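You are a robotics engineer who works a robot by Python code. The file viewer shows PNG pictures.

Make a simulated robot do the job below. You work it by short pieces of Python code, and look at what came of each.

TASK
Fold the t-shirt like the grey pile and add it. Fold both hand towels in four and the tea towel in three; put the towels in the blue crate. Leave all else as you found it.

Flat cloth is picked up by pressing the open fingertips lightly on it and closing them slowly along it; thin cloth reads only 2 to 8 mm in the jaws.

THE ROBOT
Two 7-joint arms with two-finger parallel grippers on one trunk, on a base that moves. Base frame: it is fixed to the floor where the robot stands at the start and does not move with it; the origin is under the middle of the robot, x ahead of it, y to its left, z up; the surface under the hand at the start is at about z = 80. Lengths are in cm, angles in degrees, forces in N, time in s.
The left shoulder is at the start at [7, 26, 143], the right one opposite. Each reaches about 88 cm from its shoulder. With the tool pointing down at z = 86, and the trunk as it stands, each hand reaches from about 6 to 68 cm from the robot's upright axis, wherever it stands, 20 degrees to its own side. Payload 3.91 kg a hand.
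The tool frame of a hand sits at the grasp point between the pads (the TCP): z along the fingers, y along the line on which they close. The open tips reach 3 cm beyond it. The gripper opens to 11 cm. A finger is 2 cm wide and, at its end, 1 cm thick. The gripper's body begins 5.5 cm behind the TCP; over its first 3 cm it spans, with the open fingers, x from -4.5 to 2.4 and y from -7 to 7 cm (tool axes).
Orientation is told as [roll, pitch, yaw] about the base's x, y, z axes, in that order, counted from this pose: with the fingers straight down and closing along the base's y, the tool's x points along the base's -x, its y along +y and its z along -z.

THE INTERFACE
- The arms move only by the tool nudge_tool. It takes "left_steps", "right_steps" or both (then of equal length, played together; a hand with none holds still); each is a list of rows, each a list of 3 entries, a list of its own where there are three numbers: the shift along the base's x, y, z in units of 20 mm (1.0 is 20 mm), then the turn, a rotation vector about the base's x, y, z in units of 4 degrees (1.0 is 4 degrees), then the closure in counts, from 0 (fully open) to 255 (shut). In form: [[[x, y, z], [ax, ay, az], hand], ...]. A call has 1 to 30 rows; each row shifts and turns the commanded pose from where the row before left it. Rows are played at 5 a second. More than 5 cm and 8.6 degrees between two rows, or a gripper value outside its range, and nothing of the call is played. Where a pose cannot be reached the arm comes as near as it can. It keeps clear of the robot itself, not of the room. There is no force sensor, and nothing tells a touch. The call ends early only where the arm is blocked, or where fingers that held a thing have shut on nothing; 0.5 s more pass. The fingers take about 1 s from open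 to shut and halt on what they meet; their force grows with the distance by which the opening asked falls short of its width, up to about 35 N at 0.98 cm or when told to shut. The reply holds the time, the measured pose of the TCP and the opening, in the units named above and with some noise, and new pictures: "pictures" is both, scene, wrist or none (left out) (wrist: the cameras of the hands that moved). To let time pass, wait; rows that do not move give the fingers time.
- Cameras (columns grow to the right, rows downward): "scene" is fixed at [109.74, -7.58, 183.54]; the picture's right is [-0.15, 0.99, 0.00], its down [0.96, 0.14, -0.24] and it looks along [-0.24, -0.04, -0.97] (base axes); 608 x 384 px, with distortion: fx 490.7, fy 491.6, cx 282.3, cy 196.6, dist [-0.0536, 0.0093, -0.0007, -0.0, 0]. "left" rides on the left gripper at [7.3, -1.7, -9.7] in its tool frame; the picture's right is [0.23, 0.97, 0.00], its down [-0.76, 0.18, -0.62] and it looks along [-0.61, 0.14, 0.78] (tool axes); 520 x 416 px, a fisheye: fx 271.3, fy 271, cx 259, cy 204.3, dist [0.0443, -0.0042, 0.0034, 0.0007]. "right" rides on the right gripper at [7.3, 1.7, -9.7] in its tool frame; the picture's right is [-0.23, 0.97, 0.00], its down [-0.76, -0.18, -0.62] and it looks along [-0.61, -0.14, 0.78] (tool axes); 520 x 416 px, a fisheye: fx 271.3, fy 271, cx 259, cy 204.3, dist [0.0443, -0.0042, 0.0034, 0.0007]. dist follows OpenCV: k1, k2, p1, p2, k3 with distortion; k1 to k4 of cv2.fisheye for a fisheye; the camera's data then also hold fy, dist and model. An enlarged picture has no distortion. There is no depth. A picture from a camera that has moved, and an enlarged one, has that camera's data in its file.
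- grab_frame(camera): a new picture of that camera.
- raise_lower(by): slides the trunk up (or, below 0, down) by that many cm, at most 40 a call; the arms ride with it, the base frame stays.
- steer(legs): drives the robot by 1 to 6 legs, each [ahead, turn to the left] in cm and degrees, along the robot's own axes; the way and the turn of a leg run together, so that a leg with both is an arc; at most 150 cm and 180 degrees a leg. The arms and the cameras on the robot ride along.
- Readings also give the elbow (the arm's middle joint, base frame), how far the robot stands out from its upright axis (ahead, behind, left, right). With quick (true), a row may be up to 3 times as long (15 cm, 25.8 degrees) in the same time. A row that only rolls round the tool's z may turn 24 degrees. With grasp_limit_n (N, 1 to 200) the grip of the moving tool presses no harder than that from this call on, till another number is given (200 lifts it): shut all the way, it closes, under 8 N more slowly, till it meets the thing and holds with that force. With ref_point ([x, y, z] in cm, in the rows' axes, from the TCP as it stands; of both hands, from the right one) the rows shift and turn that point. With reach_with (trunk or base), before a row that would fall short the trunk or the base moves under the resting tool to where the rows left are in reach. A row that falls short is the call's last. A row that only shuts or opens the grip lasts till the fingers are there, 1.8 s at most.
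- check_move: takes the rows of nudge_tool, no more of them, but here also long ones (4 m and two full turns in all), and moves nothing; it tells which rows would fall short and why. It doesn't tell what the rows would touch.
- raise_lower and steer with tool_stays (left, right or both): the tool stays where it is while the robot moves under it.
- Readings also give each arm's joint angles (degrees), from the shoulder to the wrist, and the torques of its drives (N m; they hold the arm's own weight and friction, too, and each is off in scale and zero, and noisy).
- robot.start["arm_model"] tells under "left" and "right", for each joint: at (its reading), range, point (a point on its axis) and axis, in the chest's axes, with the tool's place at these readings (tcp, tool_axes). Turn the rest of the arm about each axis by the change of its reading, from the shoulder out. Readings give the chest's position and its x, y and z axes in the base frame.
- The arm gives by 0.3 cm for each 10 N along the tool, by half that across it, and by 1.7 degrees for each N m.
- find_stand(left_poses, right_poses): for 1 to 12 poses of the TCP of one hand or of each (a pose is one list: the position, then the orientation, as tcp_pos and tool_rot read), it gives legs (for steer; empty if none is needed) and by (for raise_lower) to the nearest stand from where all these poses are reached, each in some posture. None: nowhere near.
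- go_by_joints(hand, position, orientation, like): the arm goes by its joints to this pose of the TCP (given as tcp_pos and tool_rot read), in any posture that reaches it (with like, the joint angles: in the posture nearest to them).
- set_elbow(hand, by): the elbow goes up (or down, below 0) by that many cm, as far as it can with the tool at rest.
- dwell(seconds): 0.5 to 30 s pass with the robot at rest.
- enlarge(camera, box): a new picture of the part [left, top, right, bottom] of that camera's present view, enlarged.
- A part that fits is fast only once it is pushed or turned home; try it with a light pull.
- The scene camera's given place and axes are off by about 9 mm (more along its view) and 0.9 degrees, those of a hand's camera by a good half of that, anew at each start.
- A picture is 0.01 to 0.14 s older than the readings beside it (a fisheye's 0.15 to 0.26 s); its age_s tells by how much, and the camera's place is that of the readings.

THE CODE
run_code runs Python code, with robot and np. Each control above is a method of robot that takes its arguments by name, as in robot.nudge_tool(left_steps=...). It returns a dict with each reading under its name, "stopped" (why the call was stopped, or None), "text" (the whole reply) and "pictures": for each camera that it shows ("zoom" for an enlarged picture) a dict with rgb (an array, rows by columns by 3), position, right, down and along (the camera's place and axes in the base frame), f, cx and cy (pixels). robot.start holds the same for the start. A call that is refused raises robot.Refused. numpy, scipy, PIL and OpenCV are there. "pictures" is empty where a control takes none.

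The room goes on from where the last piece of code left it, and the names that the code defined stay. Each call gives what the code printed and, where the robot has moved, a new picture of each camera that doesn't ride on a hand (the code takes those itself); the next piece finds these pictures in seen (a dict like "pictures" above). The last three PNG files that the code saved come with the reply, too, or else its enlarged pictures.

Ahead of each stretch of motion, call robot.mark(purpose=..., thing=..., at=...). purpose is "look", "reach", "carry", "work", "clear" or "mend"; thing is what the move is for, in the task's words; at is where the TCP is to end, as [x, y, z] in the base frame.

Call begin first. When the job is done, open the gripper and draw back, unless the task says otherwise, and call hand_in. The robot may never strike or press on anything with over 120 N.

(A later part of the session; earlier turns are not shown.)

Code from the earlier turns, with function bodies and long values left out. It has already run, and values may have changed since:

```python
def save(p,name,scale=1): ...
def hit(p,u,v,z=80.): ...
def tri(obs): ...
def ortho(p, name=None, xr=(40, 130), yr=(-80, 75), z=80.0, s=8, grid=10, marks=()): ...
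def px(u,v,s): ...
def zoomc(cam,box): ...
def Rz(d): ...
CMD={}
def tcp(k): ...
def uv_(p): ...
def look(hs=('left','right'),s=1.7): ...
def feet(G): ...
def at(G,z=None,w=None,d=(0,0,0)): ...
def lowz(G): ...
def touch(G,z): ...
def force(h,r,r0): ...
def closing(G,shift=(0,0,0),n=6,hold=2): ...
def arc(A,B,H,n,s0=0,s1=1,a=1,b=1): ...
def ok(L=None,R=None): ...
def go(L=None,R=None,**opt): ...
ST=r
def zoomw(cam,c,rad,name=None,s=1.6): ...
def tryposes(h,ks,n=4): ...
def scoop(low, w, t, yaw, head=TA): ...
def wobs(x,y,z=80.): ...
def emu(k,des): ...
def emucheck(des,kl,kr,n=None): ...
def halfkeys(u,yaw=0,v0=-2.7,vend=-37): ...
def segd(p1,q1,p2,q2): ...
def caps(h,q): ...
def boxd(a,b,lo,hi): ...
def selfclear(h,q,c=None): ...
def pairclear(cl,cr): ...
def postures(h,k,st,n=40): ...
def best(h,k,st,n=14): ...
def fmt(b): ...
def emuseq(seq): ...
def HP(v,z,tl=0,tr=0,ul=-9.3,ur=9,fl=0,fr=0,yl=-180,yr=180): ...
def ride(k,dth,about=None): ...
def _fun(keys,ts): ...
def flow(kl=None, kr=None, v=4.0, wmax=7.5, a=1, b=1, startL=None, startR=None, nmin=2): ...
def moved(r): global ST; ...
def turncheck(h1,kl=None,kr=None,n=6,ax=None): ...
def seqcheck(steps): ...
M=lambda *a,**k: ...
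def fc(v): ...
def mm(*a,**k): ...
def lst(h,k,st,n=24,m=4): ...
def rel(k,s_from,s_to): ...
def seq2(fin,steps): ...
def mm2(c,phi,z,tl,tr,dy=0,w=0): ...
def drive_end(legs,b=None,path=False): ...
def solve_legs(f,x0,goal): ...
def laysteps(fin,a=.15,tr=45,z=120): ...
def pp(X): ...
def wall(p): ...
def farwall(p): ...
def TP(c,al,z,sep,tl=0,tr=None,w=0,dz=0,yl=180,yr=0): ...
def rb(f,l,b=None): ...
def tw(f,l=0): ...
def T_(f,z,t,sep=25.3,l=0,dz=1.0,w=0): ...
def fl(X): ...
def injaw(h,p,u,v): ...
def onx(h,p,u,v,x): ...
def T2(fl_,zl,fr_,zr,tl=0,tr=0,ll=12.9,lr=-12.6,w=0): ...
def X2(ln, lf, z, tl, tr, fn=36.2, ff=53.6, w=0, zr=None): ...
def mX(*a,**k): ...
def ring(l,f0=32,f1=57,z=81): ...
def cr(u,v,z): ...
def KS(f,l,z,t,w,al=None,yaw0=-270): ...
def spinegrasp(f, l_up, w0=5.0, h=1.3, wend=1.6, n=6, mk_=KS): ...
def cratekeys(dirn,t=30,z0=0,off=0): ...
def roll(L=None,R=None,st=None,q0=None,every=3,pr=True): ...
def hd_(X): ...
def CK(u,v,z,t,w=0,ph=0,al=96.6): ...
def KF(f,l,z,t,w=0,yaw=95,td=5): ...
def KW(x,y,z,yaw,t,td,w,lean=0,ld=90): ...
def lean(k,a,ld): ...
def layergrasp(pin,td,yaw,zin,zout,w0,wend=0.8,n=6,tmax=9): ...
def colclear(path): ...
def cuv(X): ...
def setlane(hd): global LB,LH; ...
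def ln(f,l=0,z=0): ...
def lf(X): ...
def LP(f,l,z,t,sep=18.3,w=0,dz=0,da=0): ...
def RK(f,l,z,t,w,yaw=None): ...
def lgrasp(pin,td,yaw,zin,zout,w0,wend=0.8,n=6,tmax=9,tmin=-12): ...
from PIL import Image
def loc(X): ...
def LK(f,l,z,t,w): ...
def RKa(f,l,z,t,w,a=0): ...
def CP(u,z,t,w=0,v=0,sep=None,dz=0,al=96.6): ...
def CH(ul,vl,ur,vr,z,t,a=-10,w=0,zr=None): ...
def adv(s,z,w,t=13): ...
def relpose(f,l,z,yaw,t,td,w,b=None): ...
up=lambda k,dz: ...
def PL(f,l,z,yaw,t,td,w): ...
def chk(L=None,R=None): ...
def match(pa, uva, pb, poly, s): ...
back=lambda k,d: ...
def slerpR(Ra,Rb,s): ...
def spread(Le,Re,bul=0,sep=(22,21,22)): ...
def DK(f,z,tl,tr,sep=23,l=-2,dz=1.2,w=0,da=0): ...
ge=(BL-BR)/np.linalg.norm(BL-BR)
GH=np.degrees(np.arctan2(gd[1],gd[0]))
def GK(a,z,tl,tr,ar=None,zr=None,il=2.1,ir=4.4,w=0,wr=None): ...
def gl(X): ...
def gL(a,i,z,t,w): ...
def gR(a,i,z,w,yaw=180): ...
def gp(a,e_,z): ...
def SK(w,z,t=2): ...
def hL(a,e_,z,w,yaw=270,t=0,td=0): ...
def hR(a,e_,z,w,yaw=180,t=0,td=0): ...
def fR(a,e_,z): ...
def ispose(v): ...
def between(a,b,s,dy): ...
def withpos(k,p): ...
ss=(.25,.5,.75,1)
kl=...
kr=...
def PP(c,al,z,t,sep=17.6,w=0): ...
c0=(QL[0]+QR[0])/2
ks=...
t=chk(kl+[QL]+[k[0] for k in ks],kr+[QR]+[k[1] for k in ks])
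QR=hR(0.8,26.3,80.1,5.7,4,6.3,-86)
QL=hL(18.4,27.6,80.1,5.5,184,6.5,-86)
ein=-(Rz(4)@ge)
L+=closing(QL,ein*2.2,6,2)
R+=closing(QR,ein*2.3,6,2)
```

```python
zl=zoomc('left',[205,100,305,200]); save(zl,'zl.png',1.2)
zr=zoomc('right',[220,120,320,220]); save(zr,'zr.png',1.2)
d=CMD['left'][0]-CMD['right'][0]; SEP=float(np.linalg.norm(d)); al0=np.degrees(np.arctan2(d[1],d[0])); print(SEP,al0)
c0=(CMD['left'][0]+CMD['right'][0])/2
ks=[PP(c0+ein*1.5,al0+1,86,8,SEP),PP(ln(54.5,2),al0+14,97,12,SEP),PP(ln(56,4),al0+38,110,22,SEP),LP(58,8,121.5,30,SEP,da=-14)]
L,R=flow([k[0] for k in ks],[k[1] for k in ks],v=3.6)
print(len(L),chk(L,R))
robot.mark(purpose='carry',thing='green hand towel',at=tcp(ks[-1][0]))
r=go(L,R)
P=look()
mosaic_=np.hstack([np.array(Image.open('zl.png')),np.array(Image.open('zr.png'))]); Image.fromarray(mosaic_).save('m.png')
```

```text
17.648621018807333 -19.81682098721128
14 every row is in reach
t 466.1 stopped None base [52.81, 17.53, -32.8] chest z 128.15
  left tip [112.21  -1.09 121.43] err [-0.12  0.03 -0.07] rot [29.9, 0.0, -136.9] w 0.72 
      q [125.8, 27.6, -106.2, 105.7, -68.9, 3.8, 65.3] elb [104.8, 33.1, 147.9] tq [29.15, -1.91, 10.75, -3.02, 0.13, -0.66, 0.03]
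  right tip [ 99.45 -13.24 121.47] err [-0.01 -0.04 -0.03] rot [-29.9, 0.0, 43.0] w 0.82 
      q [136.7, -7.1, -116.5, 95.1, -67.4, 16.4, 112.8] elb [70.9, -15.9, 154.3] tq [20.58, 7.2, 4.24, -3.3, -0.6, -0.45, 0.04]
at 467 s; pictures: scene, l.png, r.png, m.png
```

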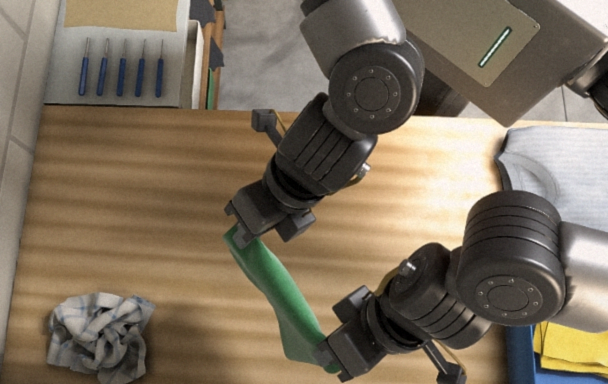

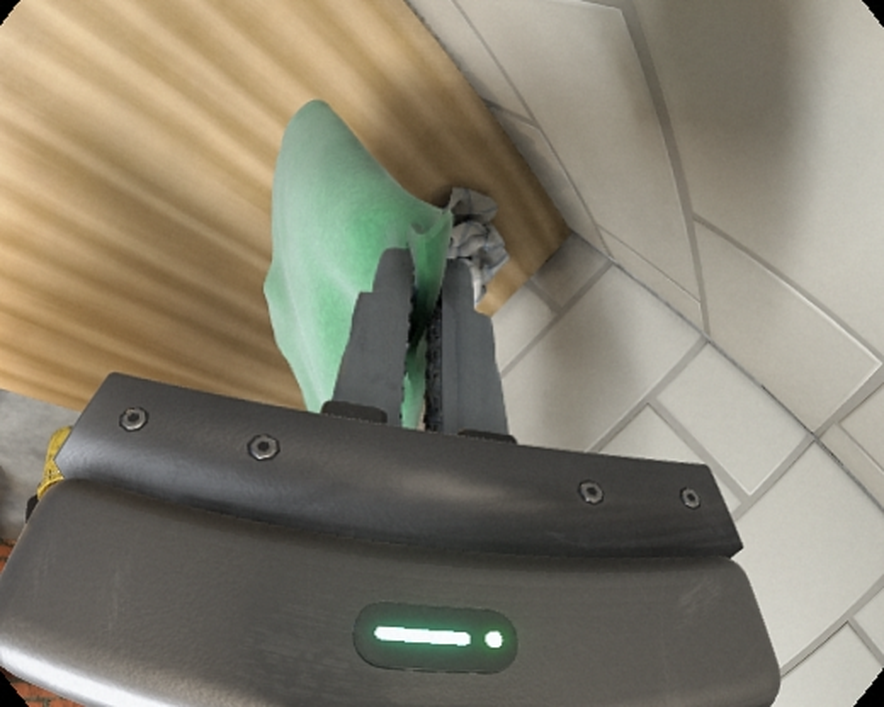

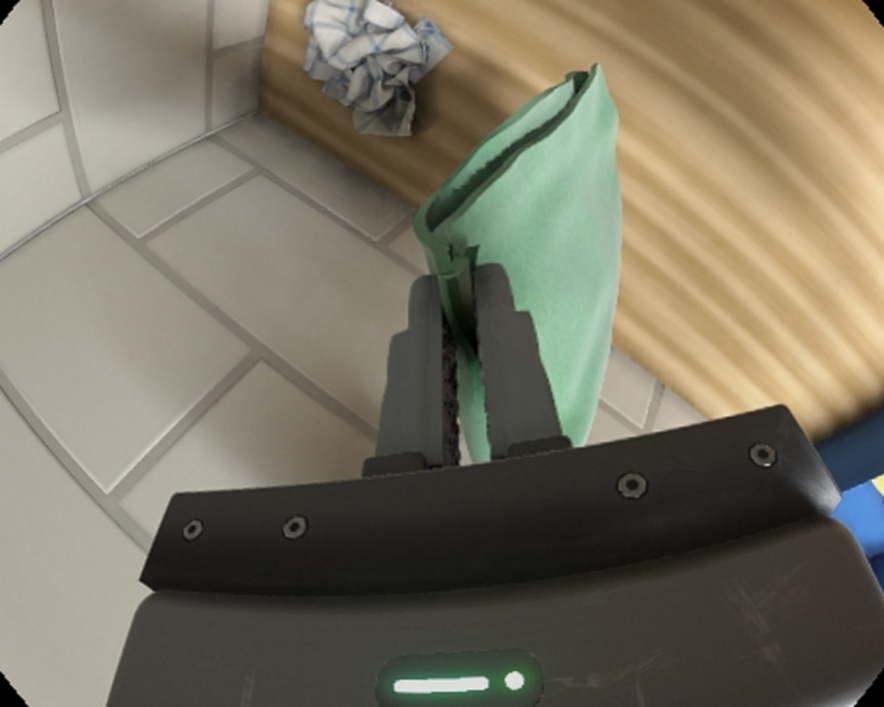

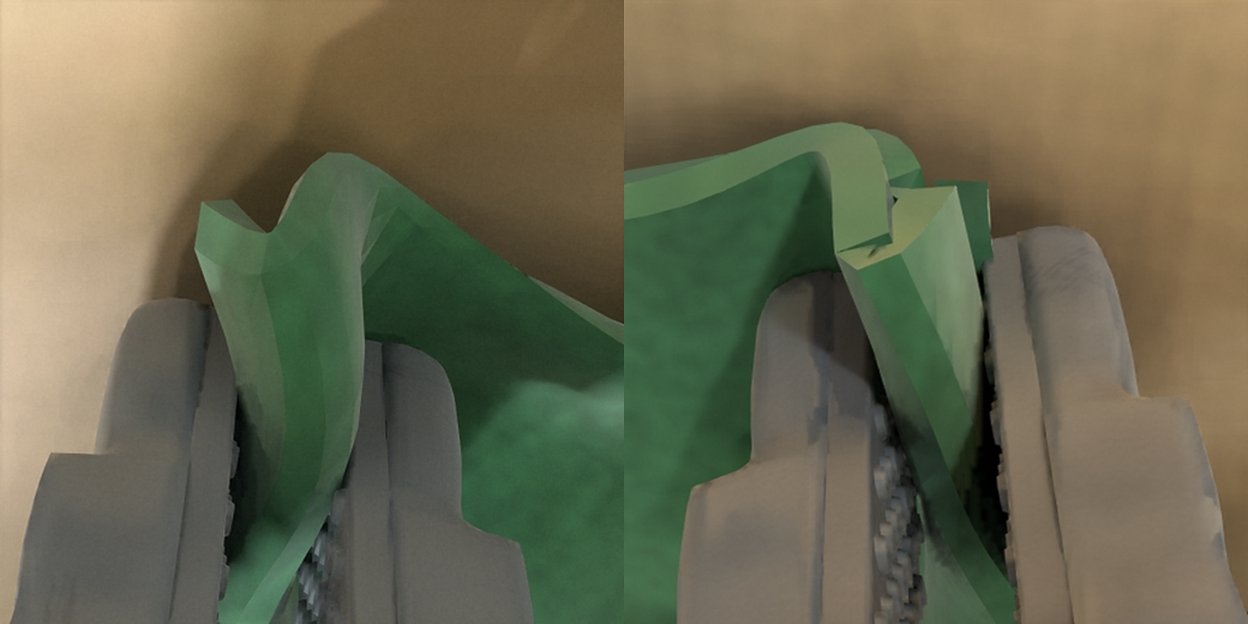

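```python
dth=32-ST['robot x, y, heading'][2]
print(colclear(drive_end([[0,dth]],path=True)), cuv(ride(CMD['left'],dth)[0]),cuv(ride(CMD['right'],dth)[0]))
robot.mark(purpose='carry',thing='green hand towel',at=tcp(ride(CMD['left'],dth)))
moved(robot.steer(legs=[[0,dth]]))
for h in CMD: CMD[h]=(CMD[h][0],CMD[h][1],0)
P=look()
print(cuv(CMD['left'][0]),cuv(CMD['right'][0]))
```

```text
5.60061213415765 [ -9.8   6.3 121.5] [ -6.3 -11.  121.5]
t 469.9 stopped None base [52.71, 17.55, 34.1] chest z 128.16
  left tip [ 93.71  64.9  121.42] err [0. 0. 0.] rot [30.2, -0.3, -70.4] w 0.72 
      q [125.7, 27.9, -106.0, 105.9, -68.9, 3.4, 65.5] elb [59.4, 71.8, 147.8] tq [27.88, -2.31, 10.79, -3.08, 0.15, -0.69, 0.09]
  right tip [ 99.71  48.37 121.45] err [0. 0. 0.] rot [-30.3, 0.2, 109.5] w 0.79 
      q [136.7, -7.2, -116.4, 95.2, -67.4, 15.9, 112.8] elb [90.8, 21.1, 154.3] tq [19.48, 7.33, 4.22, -3.78, -0.57, -0.41, 0.09]
[-11.    7.9 121.4] [ -6.9  -9.2 121.4]
at 470 s; pictures: scene, l.png, r.png
```

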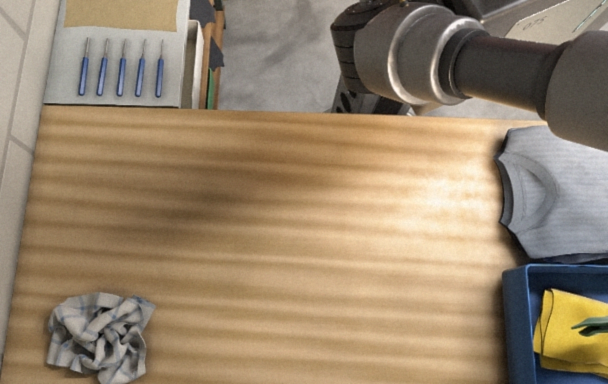

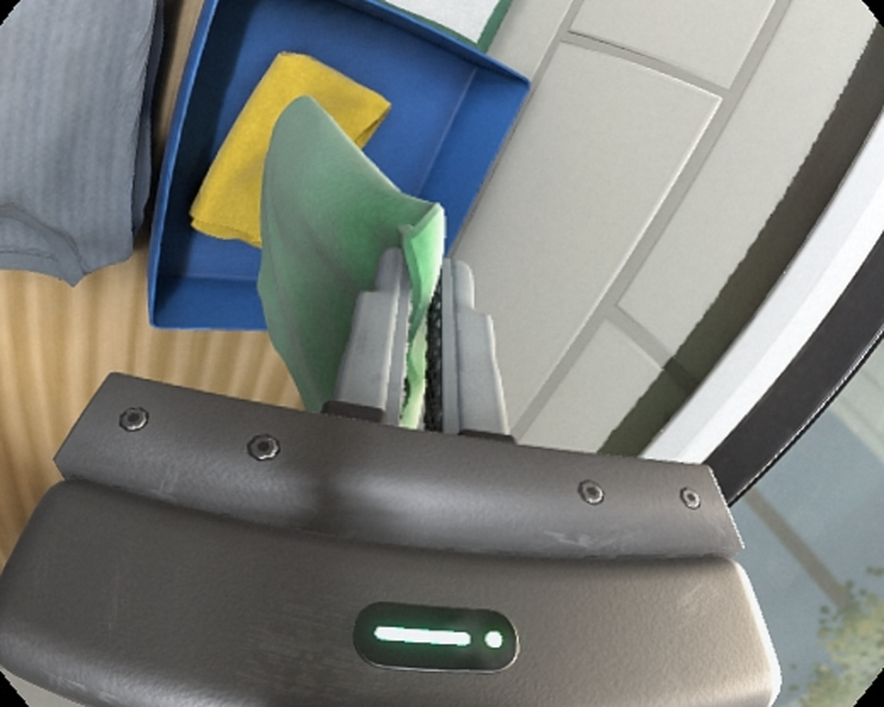

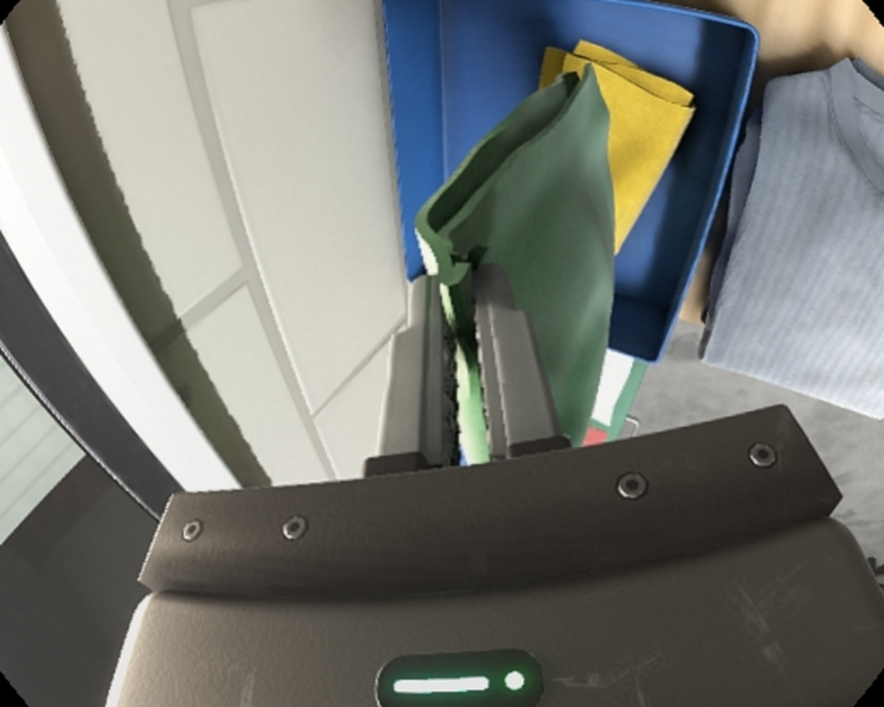

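```python
pl,pr=P['left'],P['right']
print('yellow L',[cuv(hit(pl,*px(u,v,1.7),82)) for u,v in[(280,52),(391,103),(191,222)]])
print('yellow R',[cuv(hit(pr,*px(u,v,1.7),82)) for u,v in[(694,104),(582,40),(547,46),(577,55),(616,250)]])
print('rim L',[cuv(hit(pl,*px(u,v,1.7),91.3)) for u,v in[(150,326),(530,80)]],'rim R',[cuv(hit(pr,*px(u,v,1.7),91.3)) for u,v in[(758,28),(655,362)]])
X,e=tri([(pl,*px(257,285,1.7)),(pr,*px(589,64,1.7))]); print('green open corner',cuv(X),e)
print('closed corner at z',[cuv(hit(pl,*px(305,96,1.7),z)) for z in(95,97)])
AL=88.5
ks=[CP(-3,117,20,v=-1,al=97),CP(1.5,111,12,v=-1,al=AL)]
L,R=flow([k[0] for k in ks],[k[1] for k in ks],v=3)
print(len(L),chk(L,R))
ks2=[CP(0.3,108,10,v=-1,al=AL),CP(-2.5,104.2,8,v=-0.6,al=AL),CP(-7.3,99.2,6,v=0,al=AL),CP(-11,94.3,5,v=0.5,al=AL)]
print(chk(L+[k[0] for k in ks2],R+[k[1] for k in ks2]))
```

```text
yellow L [array([-7.9, 11.4, 82. ]), array([ 6.4,  9.9, 82. ]), array([-12.2,  -8.9,  82. ])]
yellow R [array([-11.9,  -8.7,  82. ]), array([  0.1, -12.9,  82. ]), array([  3.8, -11.8,  82. ]), array([  0.5, -11.3,  82. ]), array([-7.1, 10.6, 82. ])]
rim L [array([-16.2, -16.7,  91.3]), array([15.8, 19. , 91.3])] rim R [array([-15.7, -17.7,  91.3]), array([-15.5,  17.4,  91.3])]
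green open corner [ -3.8 -12.   89.5] [np.float64(1.1970881474197894), np.float64(1.197088147419791)]
closed corner at z [array([-7.9,  9.2, 95. ]), array([-8.5,  9.4, 97. ])]
8 every row is in reach
every row is in reach
at 472 s; pictures: scene
```

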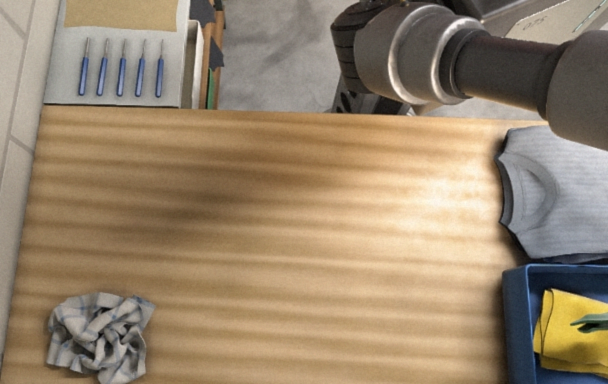

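```python
AL=85.5
ks=[CP(-3,118,21,v=-0.5,al=97),CP(2.3,112,12,v=-0.8,al=AL)]
L,R=flow([k[0] for k in ks],[k[1] for k in ks],v=2.8)
print(len(L),chk(L,R))
robot.mark(purpose='carry',thing='green hand towel',at=tcp(ks[-1][0]))
r=go(L,R)
P=look()
ps=zoomc('scene',[505,270,608,384]); save(ps,'z.png',1.6)
```

```text
9 every row is in reach
t 473.9 stopped None base [52.71, 17.55, 34.0] chest z 128.17
  left tip [108.68  66.49 112.06] err [ 0.11 -0.08  0.06] rot [12.1, 0.1, -94.4] w 0.7 
      q [108.3, -9.4, -139.8, 29.1, -59.8, 53.3, 13.3] elb [78.3, 56.4, 137.6] tq [38.77, 3.46, 2.16, -4.13, 0.32, -0.46, -0.16]
  right tip [107.24  48.92 112.01] err [ 0.06 -0.05  0.01] rot [-12.2, -0.1, 86.0] w 0.79 
      q [119.1, -8.9, -125.3, 65.9, -69.8, 30.7, 110.0] elb [95.8, 25.4, 144.6] tq [25.92, 5.81, 4.46, -3.12, -0.33, -0.14, 0.15]
at 475 s; pictures: scene, l.png, r.png, z.png
```

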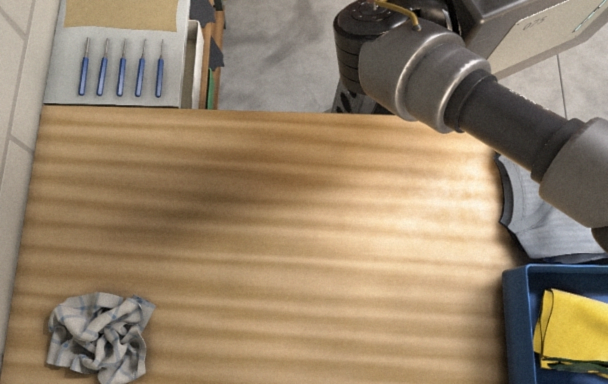

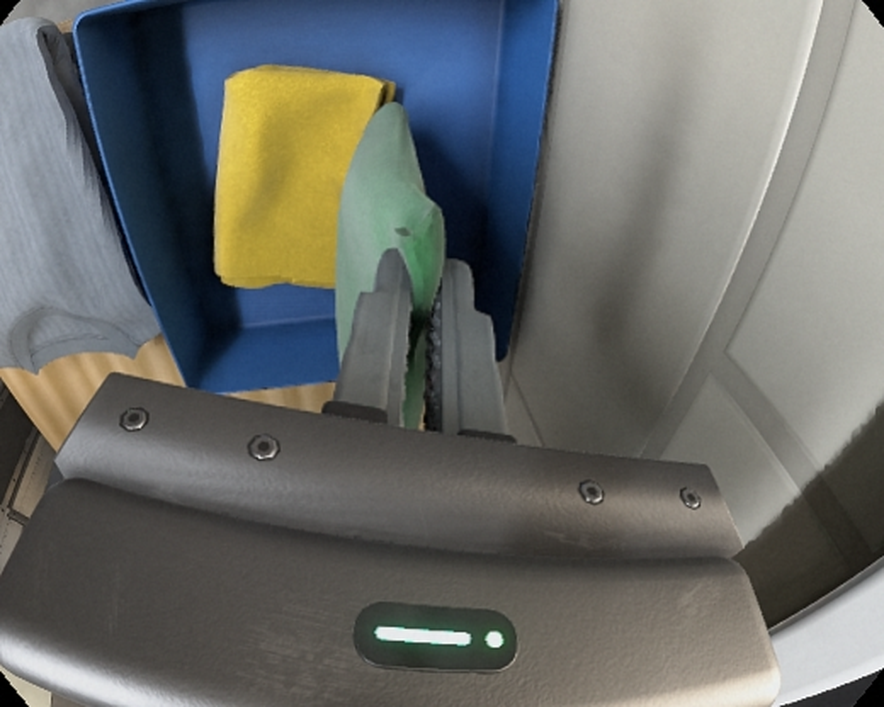

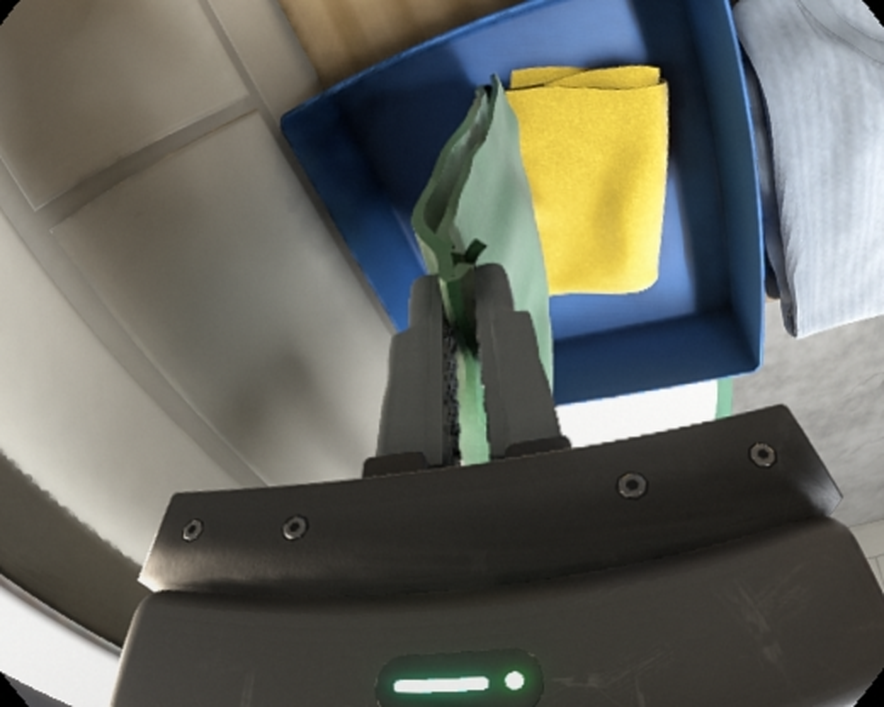

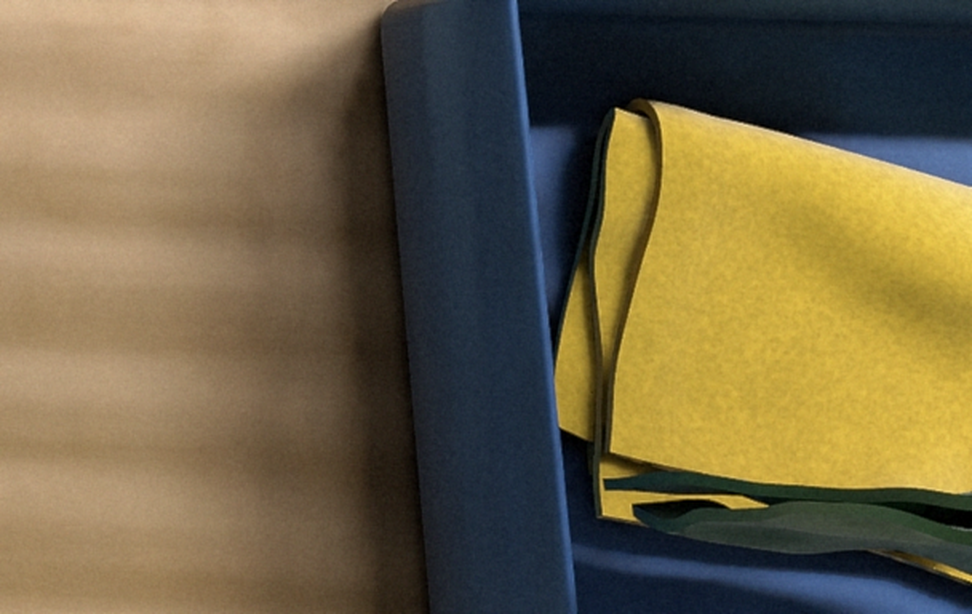

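```python
pl,pr=P['left'],P['right']
X,e=tri([(ps,*px(604,484,1.6)),(pr,*px(495,75,1.7))]); print('B corner',cuv(X),e)
X2,e=tri([(ps,*px(635,508,1.6)),(pr,*px(480,88,1.7))]); print('T corner',cuv(X2),e)
print('closed corner at z',[cuv(hit(pl,*px(395,103,1.7),z)) for z in(85,86.5,88)])
print('yellow top corner',cuv(tri([(ps,*px(610,456,1.6)),(pr,*px(506,90,1.7))])[0]), 'fold',cuv(tri([(ps,*px(655,105,1.6)),(pr,*px(667,83,1.7))])[0]))
```

```text
B corner [  1.6 -13.3  85.4] [np.float64(0.38661910229475926), np.float64(0.3866191022947824)]
T corner [  2.6 -12.9  86.8] [np.float64(0.10786070482227136), np.float64(0.10786070482226381)]
closed corner at z [array([ 6.6,  8.3, 85. ]), array([ 6.4,  8.6, 86.5]), array([ 6.2,  8.9, 88. ])]
yellow top corner [  1.2 -11.7  83.2] fold [-12.1  -8.4  82.7]
at 475 s; pictures: none, as the robot has not moved
```

```python
vv=lambda u:0.3-0.19*(u-2.3)
ks=[CP(u,z,t,v=vv(u),al=AL) for u,z,t in[(1.0,108.8,10),(-2.0,104.8,8),(-7.0,99.6,6),(-11.0,94.6,5)]]
L,R=flow([k[0] for k in ks],[k[1] for k in ks],v=2.4)
print(len(L),chk(L,R))
robot.mark(purpose='work',thing='green hand towel',at=tcp(ks[-1][0]))
r=go(L,R)
P=look()
ps=zoomc('scene',[505,270,608,384]); save(ps,'z.png',1.6)
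```

```text
11 every row is in reach
t 479.8 stopped None base [52.71, 17.55, 34.0] chest z 128.19
  left tip [95.04 68.54 94.6 ] err [ 0.1 -0.1  0. ] rot [5.1, 0.1, -94.6] w 0.7 
      q [99.6, 16.2, -122.0, 73.8, -59.1, 14.8, 21.8] elb [70.1, 70.4, 132.8] tq [36.65, -0.12, 8.72, -1.85, 0.01, -0.38, -0.05]
  right tip [93.68 51.   94.65] err [ 0.13 -0.04  0.05] rot [-5.2, 0.1, 85.5] w 0.77 
      q [102.3, -14.9, -121.6, 75.7, -62.2, 15.8, 130.0] elb [95.5, 30.0, 134.2] tq [23.86, 3.11, 6.5, -0.79, -0.33, 0.14, 0.15]
at 480 s; pictures: scene, l.png, r.png, z.png
```

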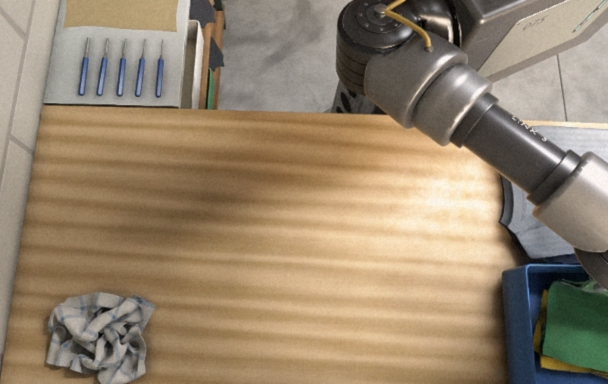

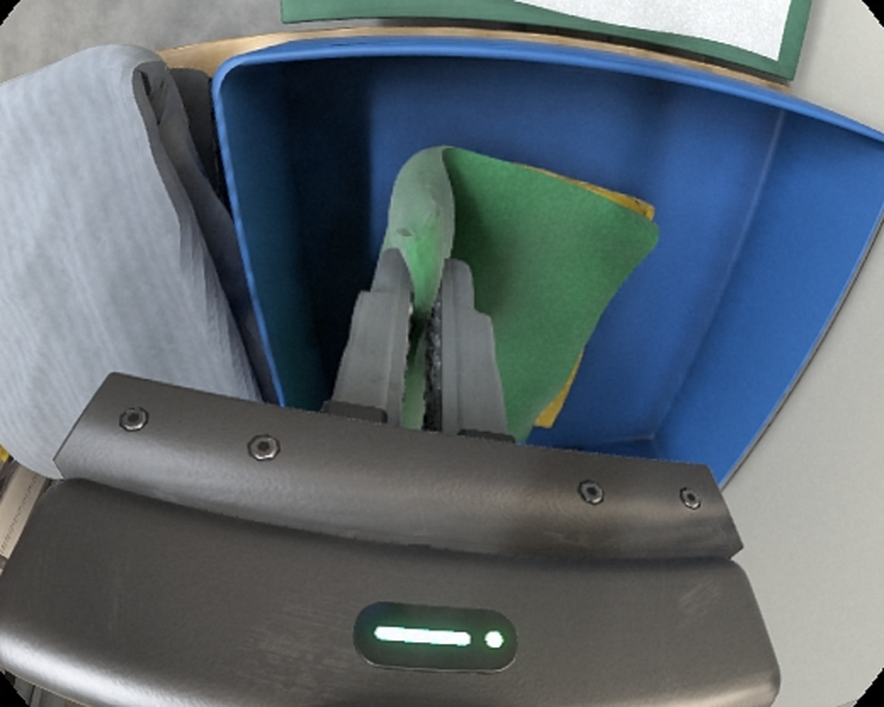

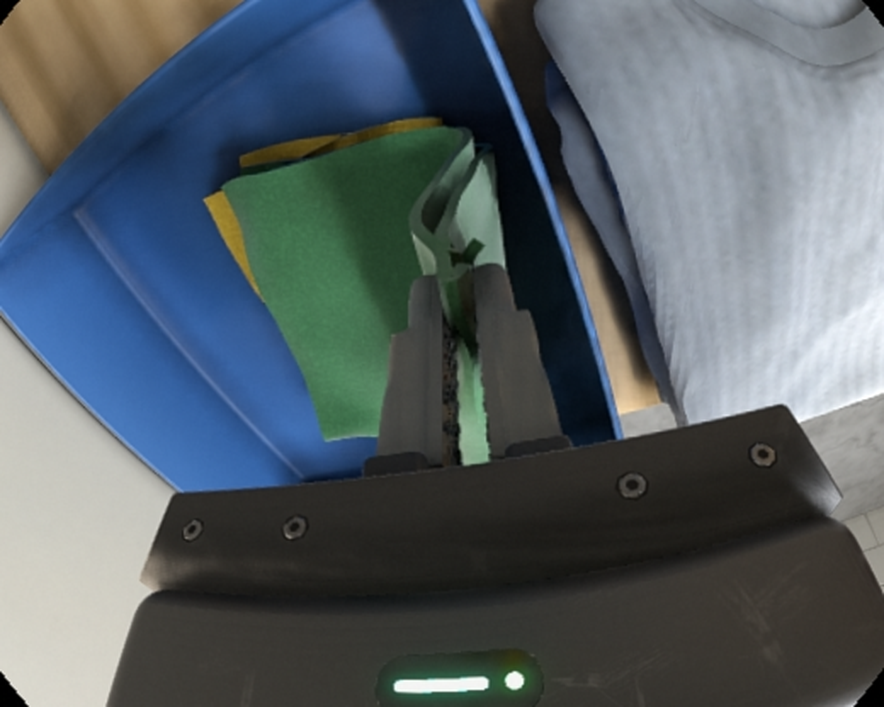

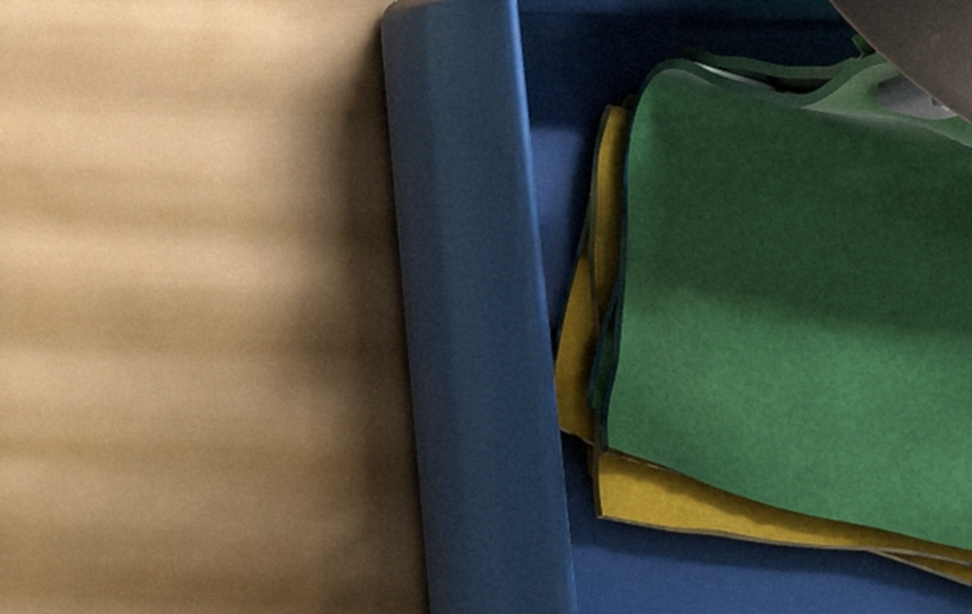

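```python
pl,pr=P['left'],P['right']
X,e=tri([(ps,*px(608,447,1.6)),(pr,*px(222,186,1.7))]); print('T corner',cuv(X),e)
X2,e=tri([(pl,*px(658,232,1.7)),(pr,*px(326,441,1.7))]); print('closed corner',cuv(X2),e)
print('B corner',cuv(hit(ps,*px(590,405,1.6),83)))
print('edge L',[cuv(hit(pl,*px(u,v,1.7),83.3)) for u,v in[(655,222),(560,178),(450,148)]],'free',[cuv(hit(pl,*px(u,v,1.7),83.3)) for u,v in[(610,298),(570,380)]])
print('edge R',[cuv(hit(pr,*px(u,v,1.7),83.4)) for u,v in[(222,186),(330,152),(440,127)]],'free',[cuv(hit(pr,*px(u,v,1.7),83.3)) for u,v in[(255,270),(297,360)]])
print(cuv(CMD['left'][0]),cuv(CMD['right'][0]))
zl=zoomc('left',[195,80,305,190]); save(zl,'l.png',1.3)
zr=zoomc('right',[220,100,320,220]); save(zr,'r.png',1.3)
```

```text
T corner [  0.8 -12.   83.7] [np.float64(0.023375540343401887), np.float64(0.023375540343403514)]
closed corner [ 6.   8.7 84.5] [np.float64(0.24221856681573073), np.float64(0.2422185668157381)]
B corner [ -0.7 -12.2  83. ]
edge L [array([ 6.1,  9. , 83.3]), array([-0.8, 11.4, 83.3]), array([-7.1, 12.8, 83.3])] free [array([ 4.4,  3.2, 83.3]), array([ 3.1, -4.4, 83.3])]
edge R [array([  1. , -12. ,  83.4]), array([ -6.2, -10.6,  83.4]), array([-12.1,  -9.4,  83.4])] free [array([ 2.6, -6.2, 83.3]), array([ 4.3,  1.3, 83.3])]
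[-9.3 11.5 94.6] [-12.7  -5.8  94.6]
at 480 s; pictures: l.png, r.png
```

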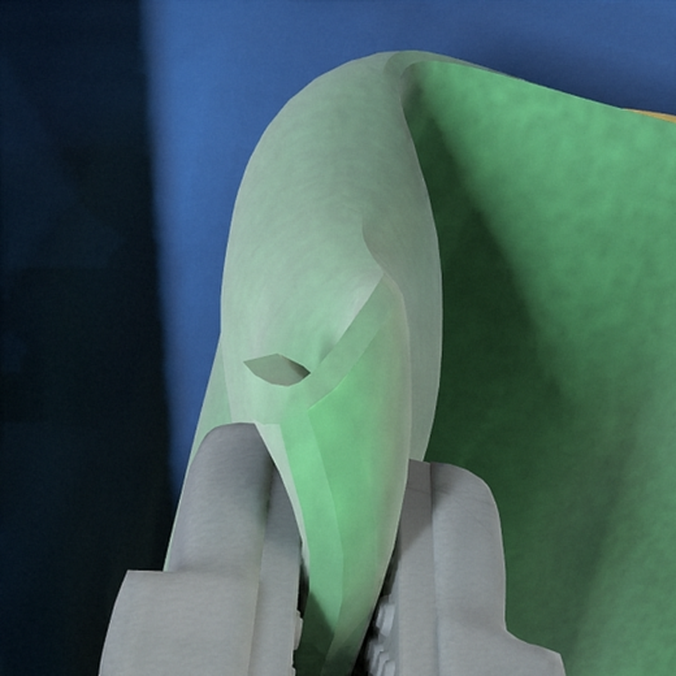

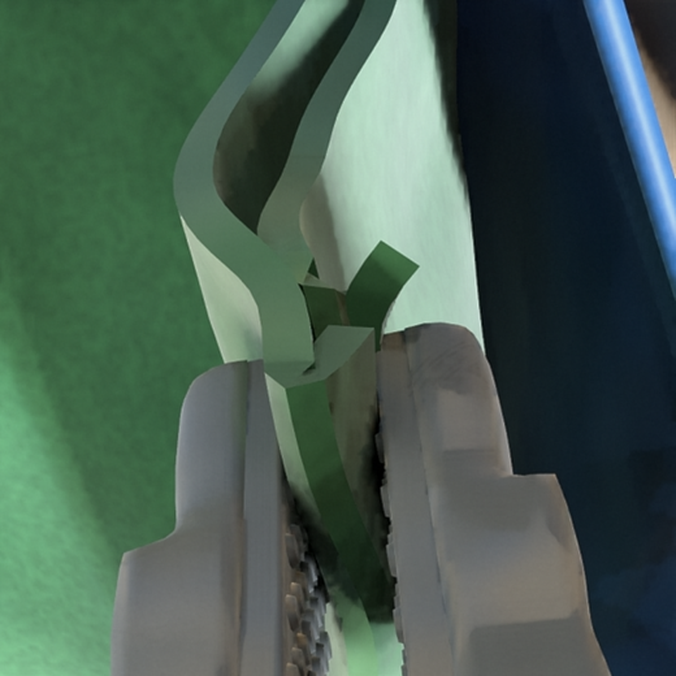

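```python
dd=np.array([np.cos(np.radians(13.5)),-np.sin(np.radians(13.5))])
TL=np.array([0.9,8.1]); TR=np.array([-3.8,-8.7])
def FK(s,z,t,w=0): a=TL+dd*s; b=TR+dd*s; return CH(a[0],a[1],b[0],b[1],z,t,-13.5,w)
ks=[FK(-6.2,90.8,7),FK(-2.8,87.4,10),FK(0,85.7,13)]
L,R=flow([k[0] for k in ks],[k[1] for k in ks],v=2.2)
rel=[FK(0.5,85.7,14,1.8),FK(1.6,85.6,15.5,2.7),FK(3.2,85.5,17.5,3),FK(5,85.5,19.5,3),FK(6.6,85.7,21,3),FK(7.4,87.5,21,3),FK(7,91,19,3.2),FK(6,95,17,3.4)]
print(len(L),chk(L+[k[0] for k in rel],R+[k[1] for k in rel]))
robot.mark(purpose='work',thing='green hand towel',at=tcp(ks[-1][0]))
r=go(L,R)
P=look()
ps=zoomc('scene',[505,270,608,384]); save(ps,'z.png',1.6)
```

```text
8 every row is in reach
t 481.9 stopped None base [52.71, 17.55, 34.0] chest z 128.04
  left tip [105.46  66.4   85.73] err [-0.   -0.05  0.03] rot [12.8, 0.2, -97.2] w 0.7 
      q [85.3, -0.3, -127.0, 39.4, -47.2, 22.0, 12.1] elb [76.6, 61.9, 123.1] tq [39.13, 0.68, 5.72, -2.44, 0.57, -0.45, -0.05]
  right tip [102.83  49.08  85.72] err [ 0.1  -0.14  0.02] rot [-12.8, 0.1, 83.3] w 0.77 
      q [88.0, -11.8, -122.9, 60.1, -66.0, 2.4, 115.8] elb [97.4, 28.9, 125.1] tq [25.0, -0.07, 5.1, -1.05, -0.39, -0.1, -0.08]
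at 482 s; pictures: scene, l.png, r.png, z.png
```

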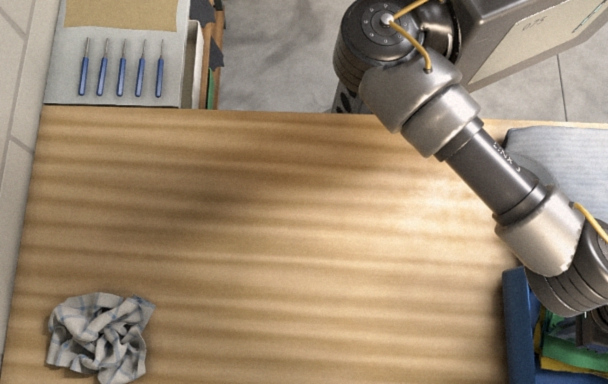

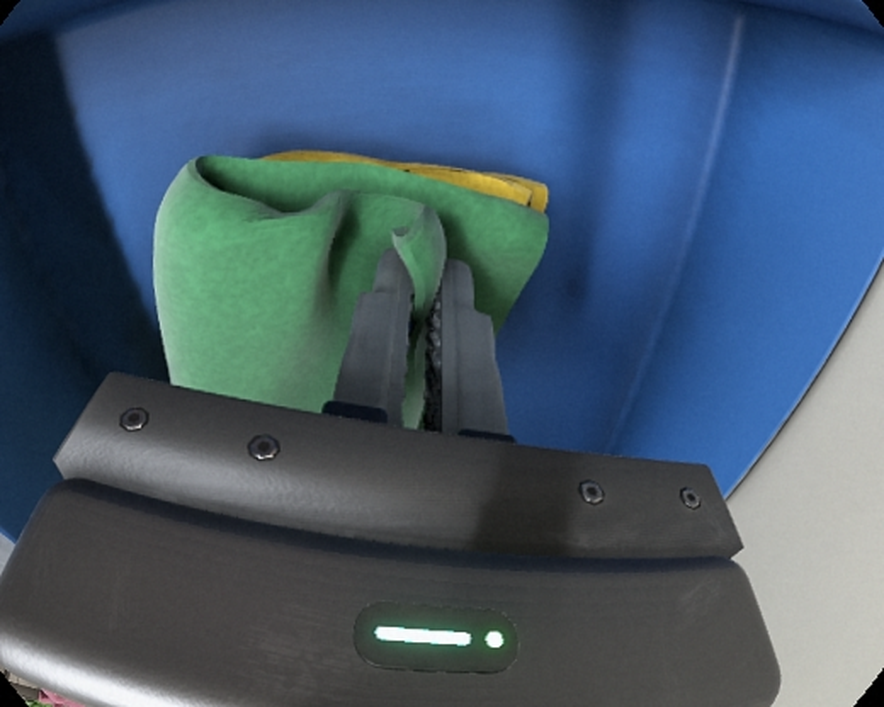

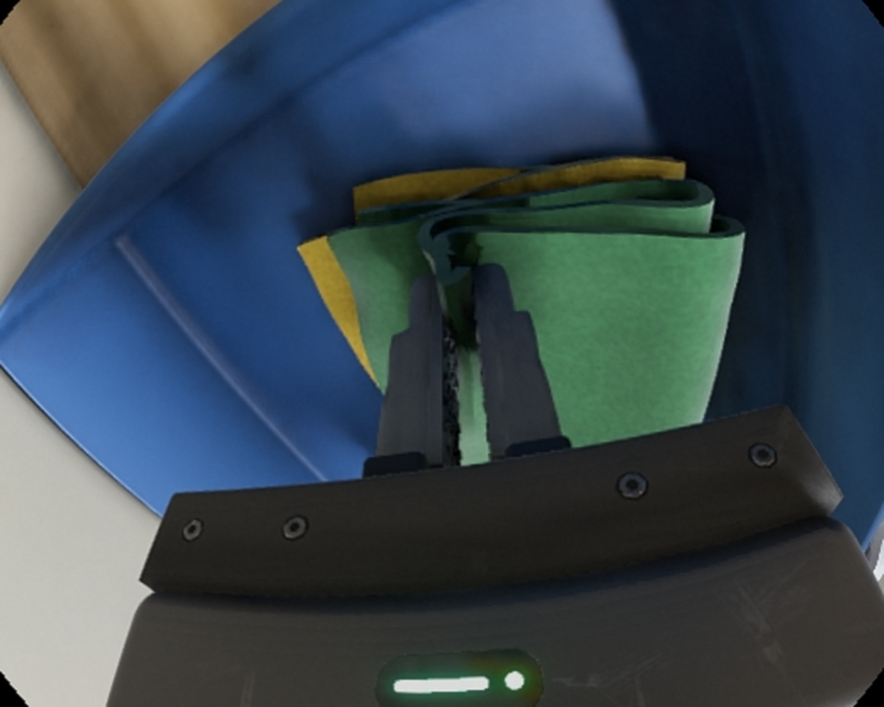

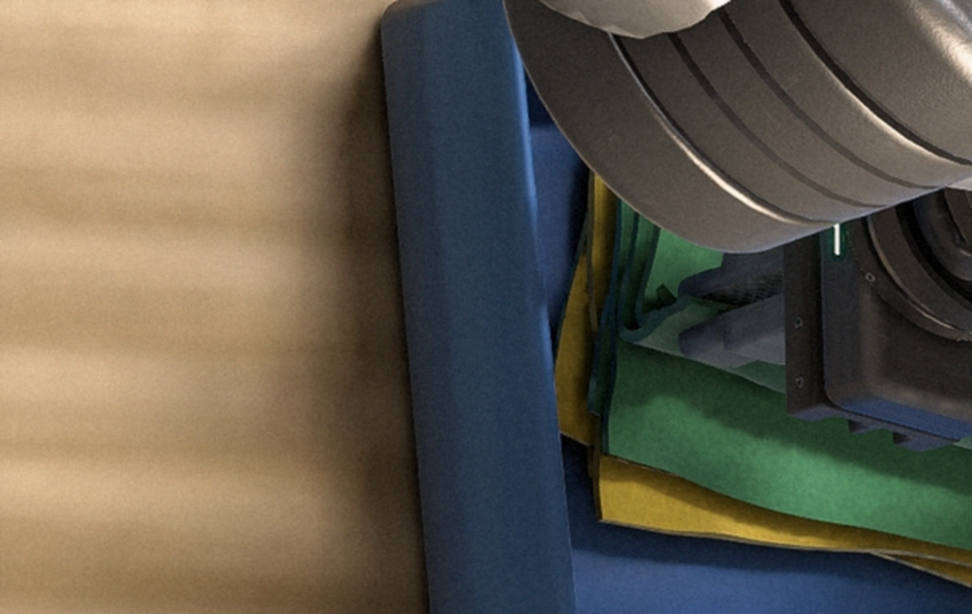

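```python
pl,pr=P['left'],P['right']
def dn(X): c=cuv(X); r_=np.array(c[:2])-np.array([0.4,-12.1]); return np.round([r_@dd,r_@np.array([-dd[1],dd[0]]),c[2]],1)
print('L fold',[dn(hit(pl,*px(u,v,1.7),z)) for u,v,z in[(190,160,84),(153,260,84),(170,380,84)]],'corner',dn(hit(pl,*px(548,222,1.7),83.6)),'top edge',[dn(hit(pl,*px(u,v,1.7),z)) for u,v,z in[(280,212,84.6),(380,195,84.6)]],'low edge',[dn(hit(pl,*px(u,v,1.7),83.3)) for u,v in[(300,160),(450,185)]])
print('R fold T,B',[dn(hit(pr,*px(u,v,1.7),z)) for u,v,z in[(714,197,84),(744,232,84),(705,420,84)]],'corner T,B',dn(hit(pr,*px(328,235,1.7),83.7)),dn(hit(pr,*px(356,211,1.7),83)),'top edges',[dn(hit(pr,*px(u,v,1.7),z)) for u,v,z in[(480,229,84.6),(480,208,84.3),(600,232,84.8),(600,204,84.4)]])
print(dn(CMD['left'][0]),dn(CMD['right'][0]))
```

```text
L fold [array([-11.8,  22.6,  84. ]), array([-13.3,  19. ,  84. ]), array([-13.5,  13.2,  84. ])] corner [ 0.9 21.6 83.6] top edge [array([-8.9, 21.2, 84.6]), array([-5.8, 22.1, 84.6])] low edge [array([-8.4, 22.6, 83.3]), array([-3.2, 22.3, 83.3])]
R fold T,B [array([-13.,  -0.,  84.]), array([-14.1,   1.2,  84. ]), array([-13.9,  10.2,  84. ])] corner T,B [ 0.6  0.2 83.7] [-0.6 -0.2 83. ] top edges [array([-5.4,  0.3, 84.6]), array([-5.5, -0.2, 84.3]), array([-9.2,  0.7, 84.8]), array([-9.2, -0.1, 84.4])]
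[-4.2 19.8 85.7] [-4.9  2.3 85.7]
at 482 s; pictures: none, as the robot has not moved
```

```python
TL=TL+np.array([0.1,0.3])
rel=[FK(0.5,85.7,14,1.8),FK(1.6,85.6,15.5,2.7),FK(3.2,85.5,17.5,3),FK(5,85.4,19.5,3),FK(6.6,85.5,21,3),FK(7.6,87.3,21,3),FK(7.4,91,19,3.2),FK(6.2,95,17,3.4),FK(5,98,15,3.6),FK(4.6,99,14,3.6)]
robot.mark(purpose='clear',thing='green hand towel',at=tcp(rel[-1][0]))
r=go([k[0] for k in rel],[k[1] for k in rel])
P=look()
ps=zoomc('scene',[505,270,608,384]); save(ps,'z.png',1.6)
```

```text
CHECK: left hand would fall short: row 6 (row 6: joint 3 at its end (1 is at the shoulder); short by 2.0 cm and 0.0 degrees; another posture of the arm reaches the last pose; with reach_with the robot looks for a place from which the rows are in reach)
Traceback (most recent call last):
  File "code232", line 4, in <module>
    r=go([k[0] for k in rel],[k[1] for k in rel])
  File "code22", line 14, in go
    if not ok(L,R): raise RuntimeError('not in reach, nothing moved')
                    ^^^^^^^^^^^^^^^^^^^^^^^^^^^^^^^^^^^^^^^^^^^^^^^^^
RuntimeError: not in reach, nothing moved
at 482 s; pictures: scene
```

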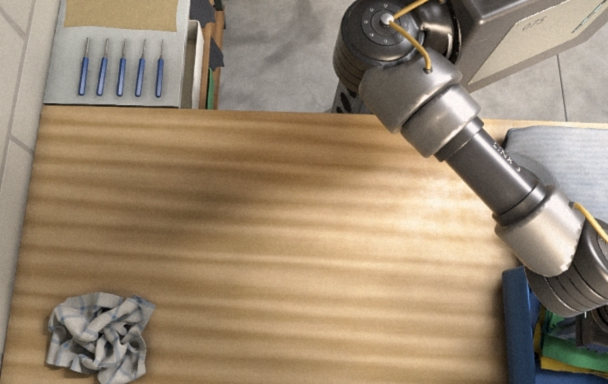

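```python
rel=[FK(0.5,85.7,14.5,1.8),FK(1.6,85.6,17,2.7),FK(3.2,85.5,20,3),FK(5,85.5,22.5,3),FK(6.4,85.6,24,3),FK(6.9,87.5,24,3),FK(6.3,91,21,3.2),FK(5,95,18,3.4),FK(3.8,98,15,3.6),FK(3.4,99,14,3.6)]
robot.mark(purpose='clear',thing='green hand towel',at=tcp(rel[-1][0]))
r=go([k[0] for k in rel],[k[1] for k in rel])
P=look()
ps=zoomc('scene',[505,270,608,384]); save(ps,'z.png',1.6)
```

```text
t 484.6 stopped None base [52.71, 17.55, 34.0] chest z 128.18
  left tip [109.03  66.27  99.  ] err [ 0.12 -0.08  0.  ] rot [14.1, 0.1, -97.0] w 3.55 
      q [96.3, -4.3, -126.6, 34.0, -56.1, 32.5, 10.0] elb [78.1, 59.7, 130.5] tq [38.57, -0.1, 4.34, -3.2, 0.54, -0.13, -0.03]
  right tip [106.22  48.67  99.05] err [ 0.12 -0.14  0.05] rot [-13.9, -0.2, 83.2] w 3.58 
      q [103.1, -7.7, -119.6, 67.5, -71.7, 11.1, 115.7] elb [98.9, 26.8, 135.1] tq [25.98, 2.04, 5.16, -2.08, -0.18, -0.15, -0.03]
at 485 s; pictures: scene, l.png, r.png, z.png
```

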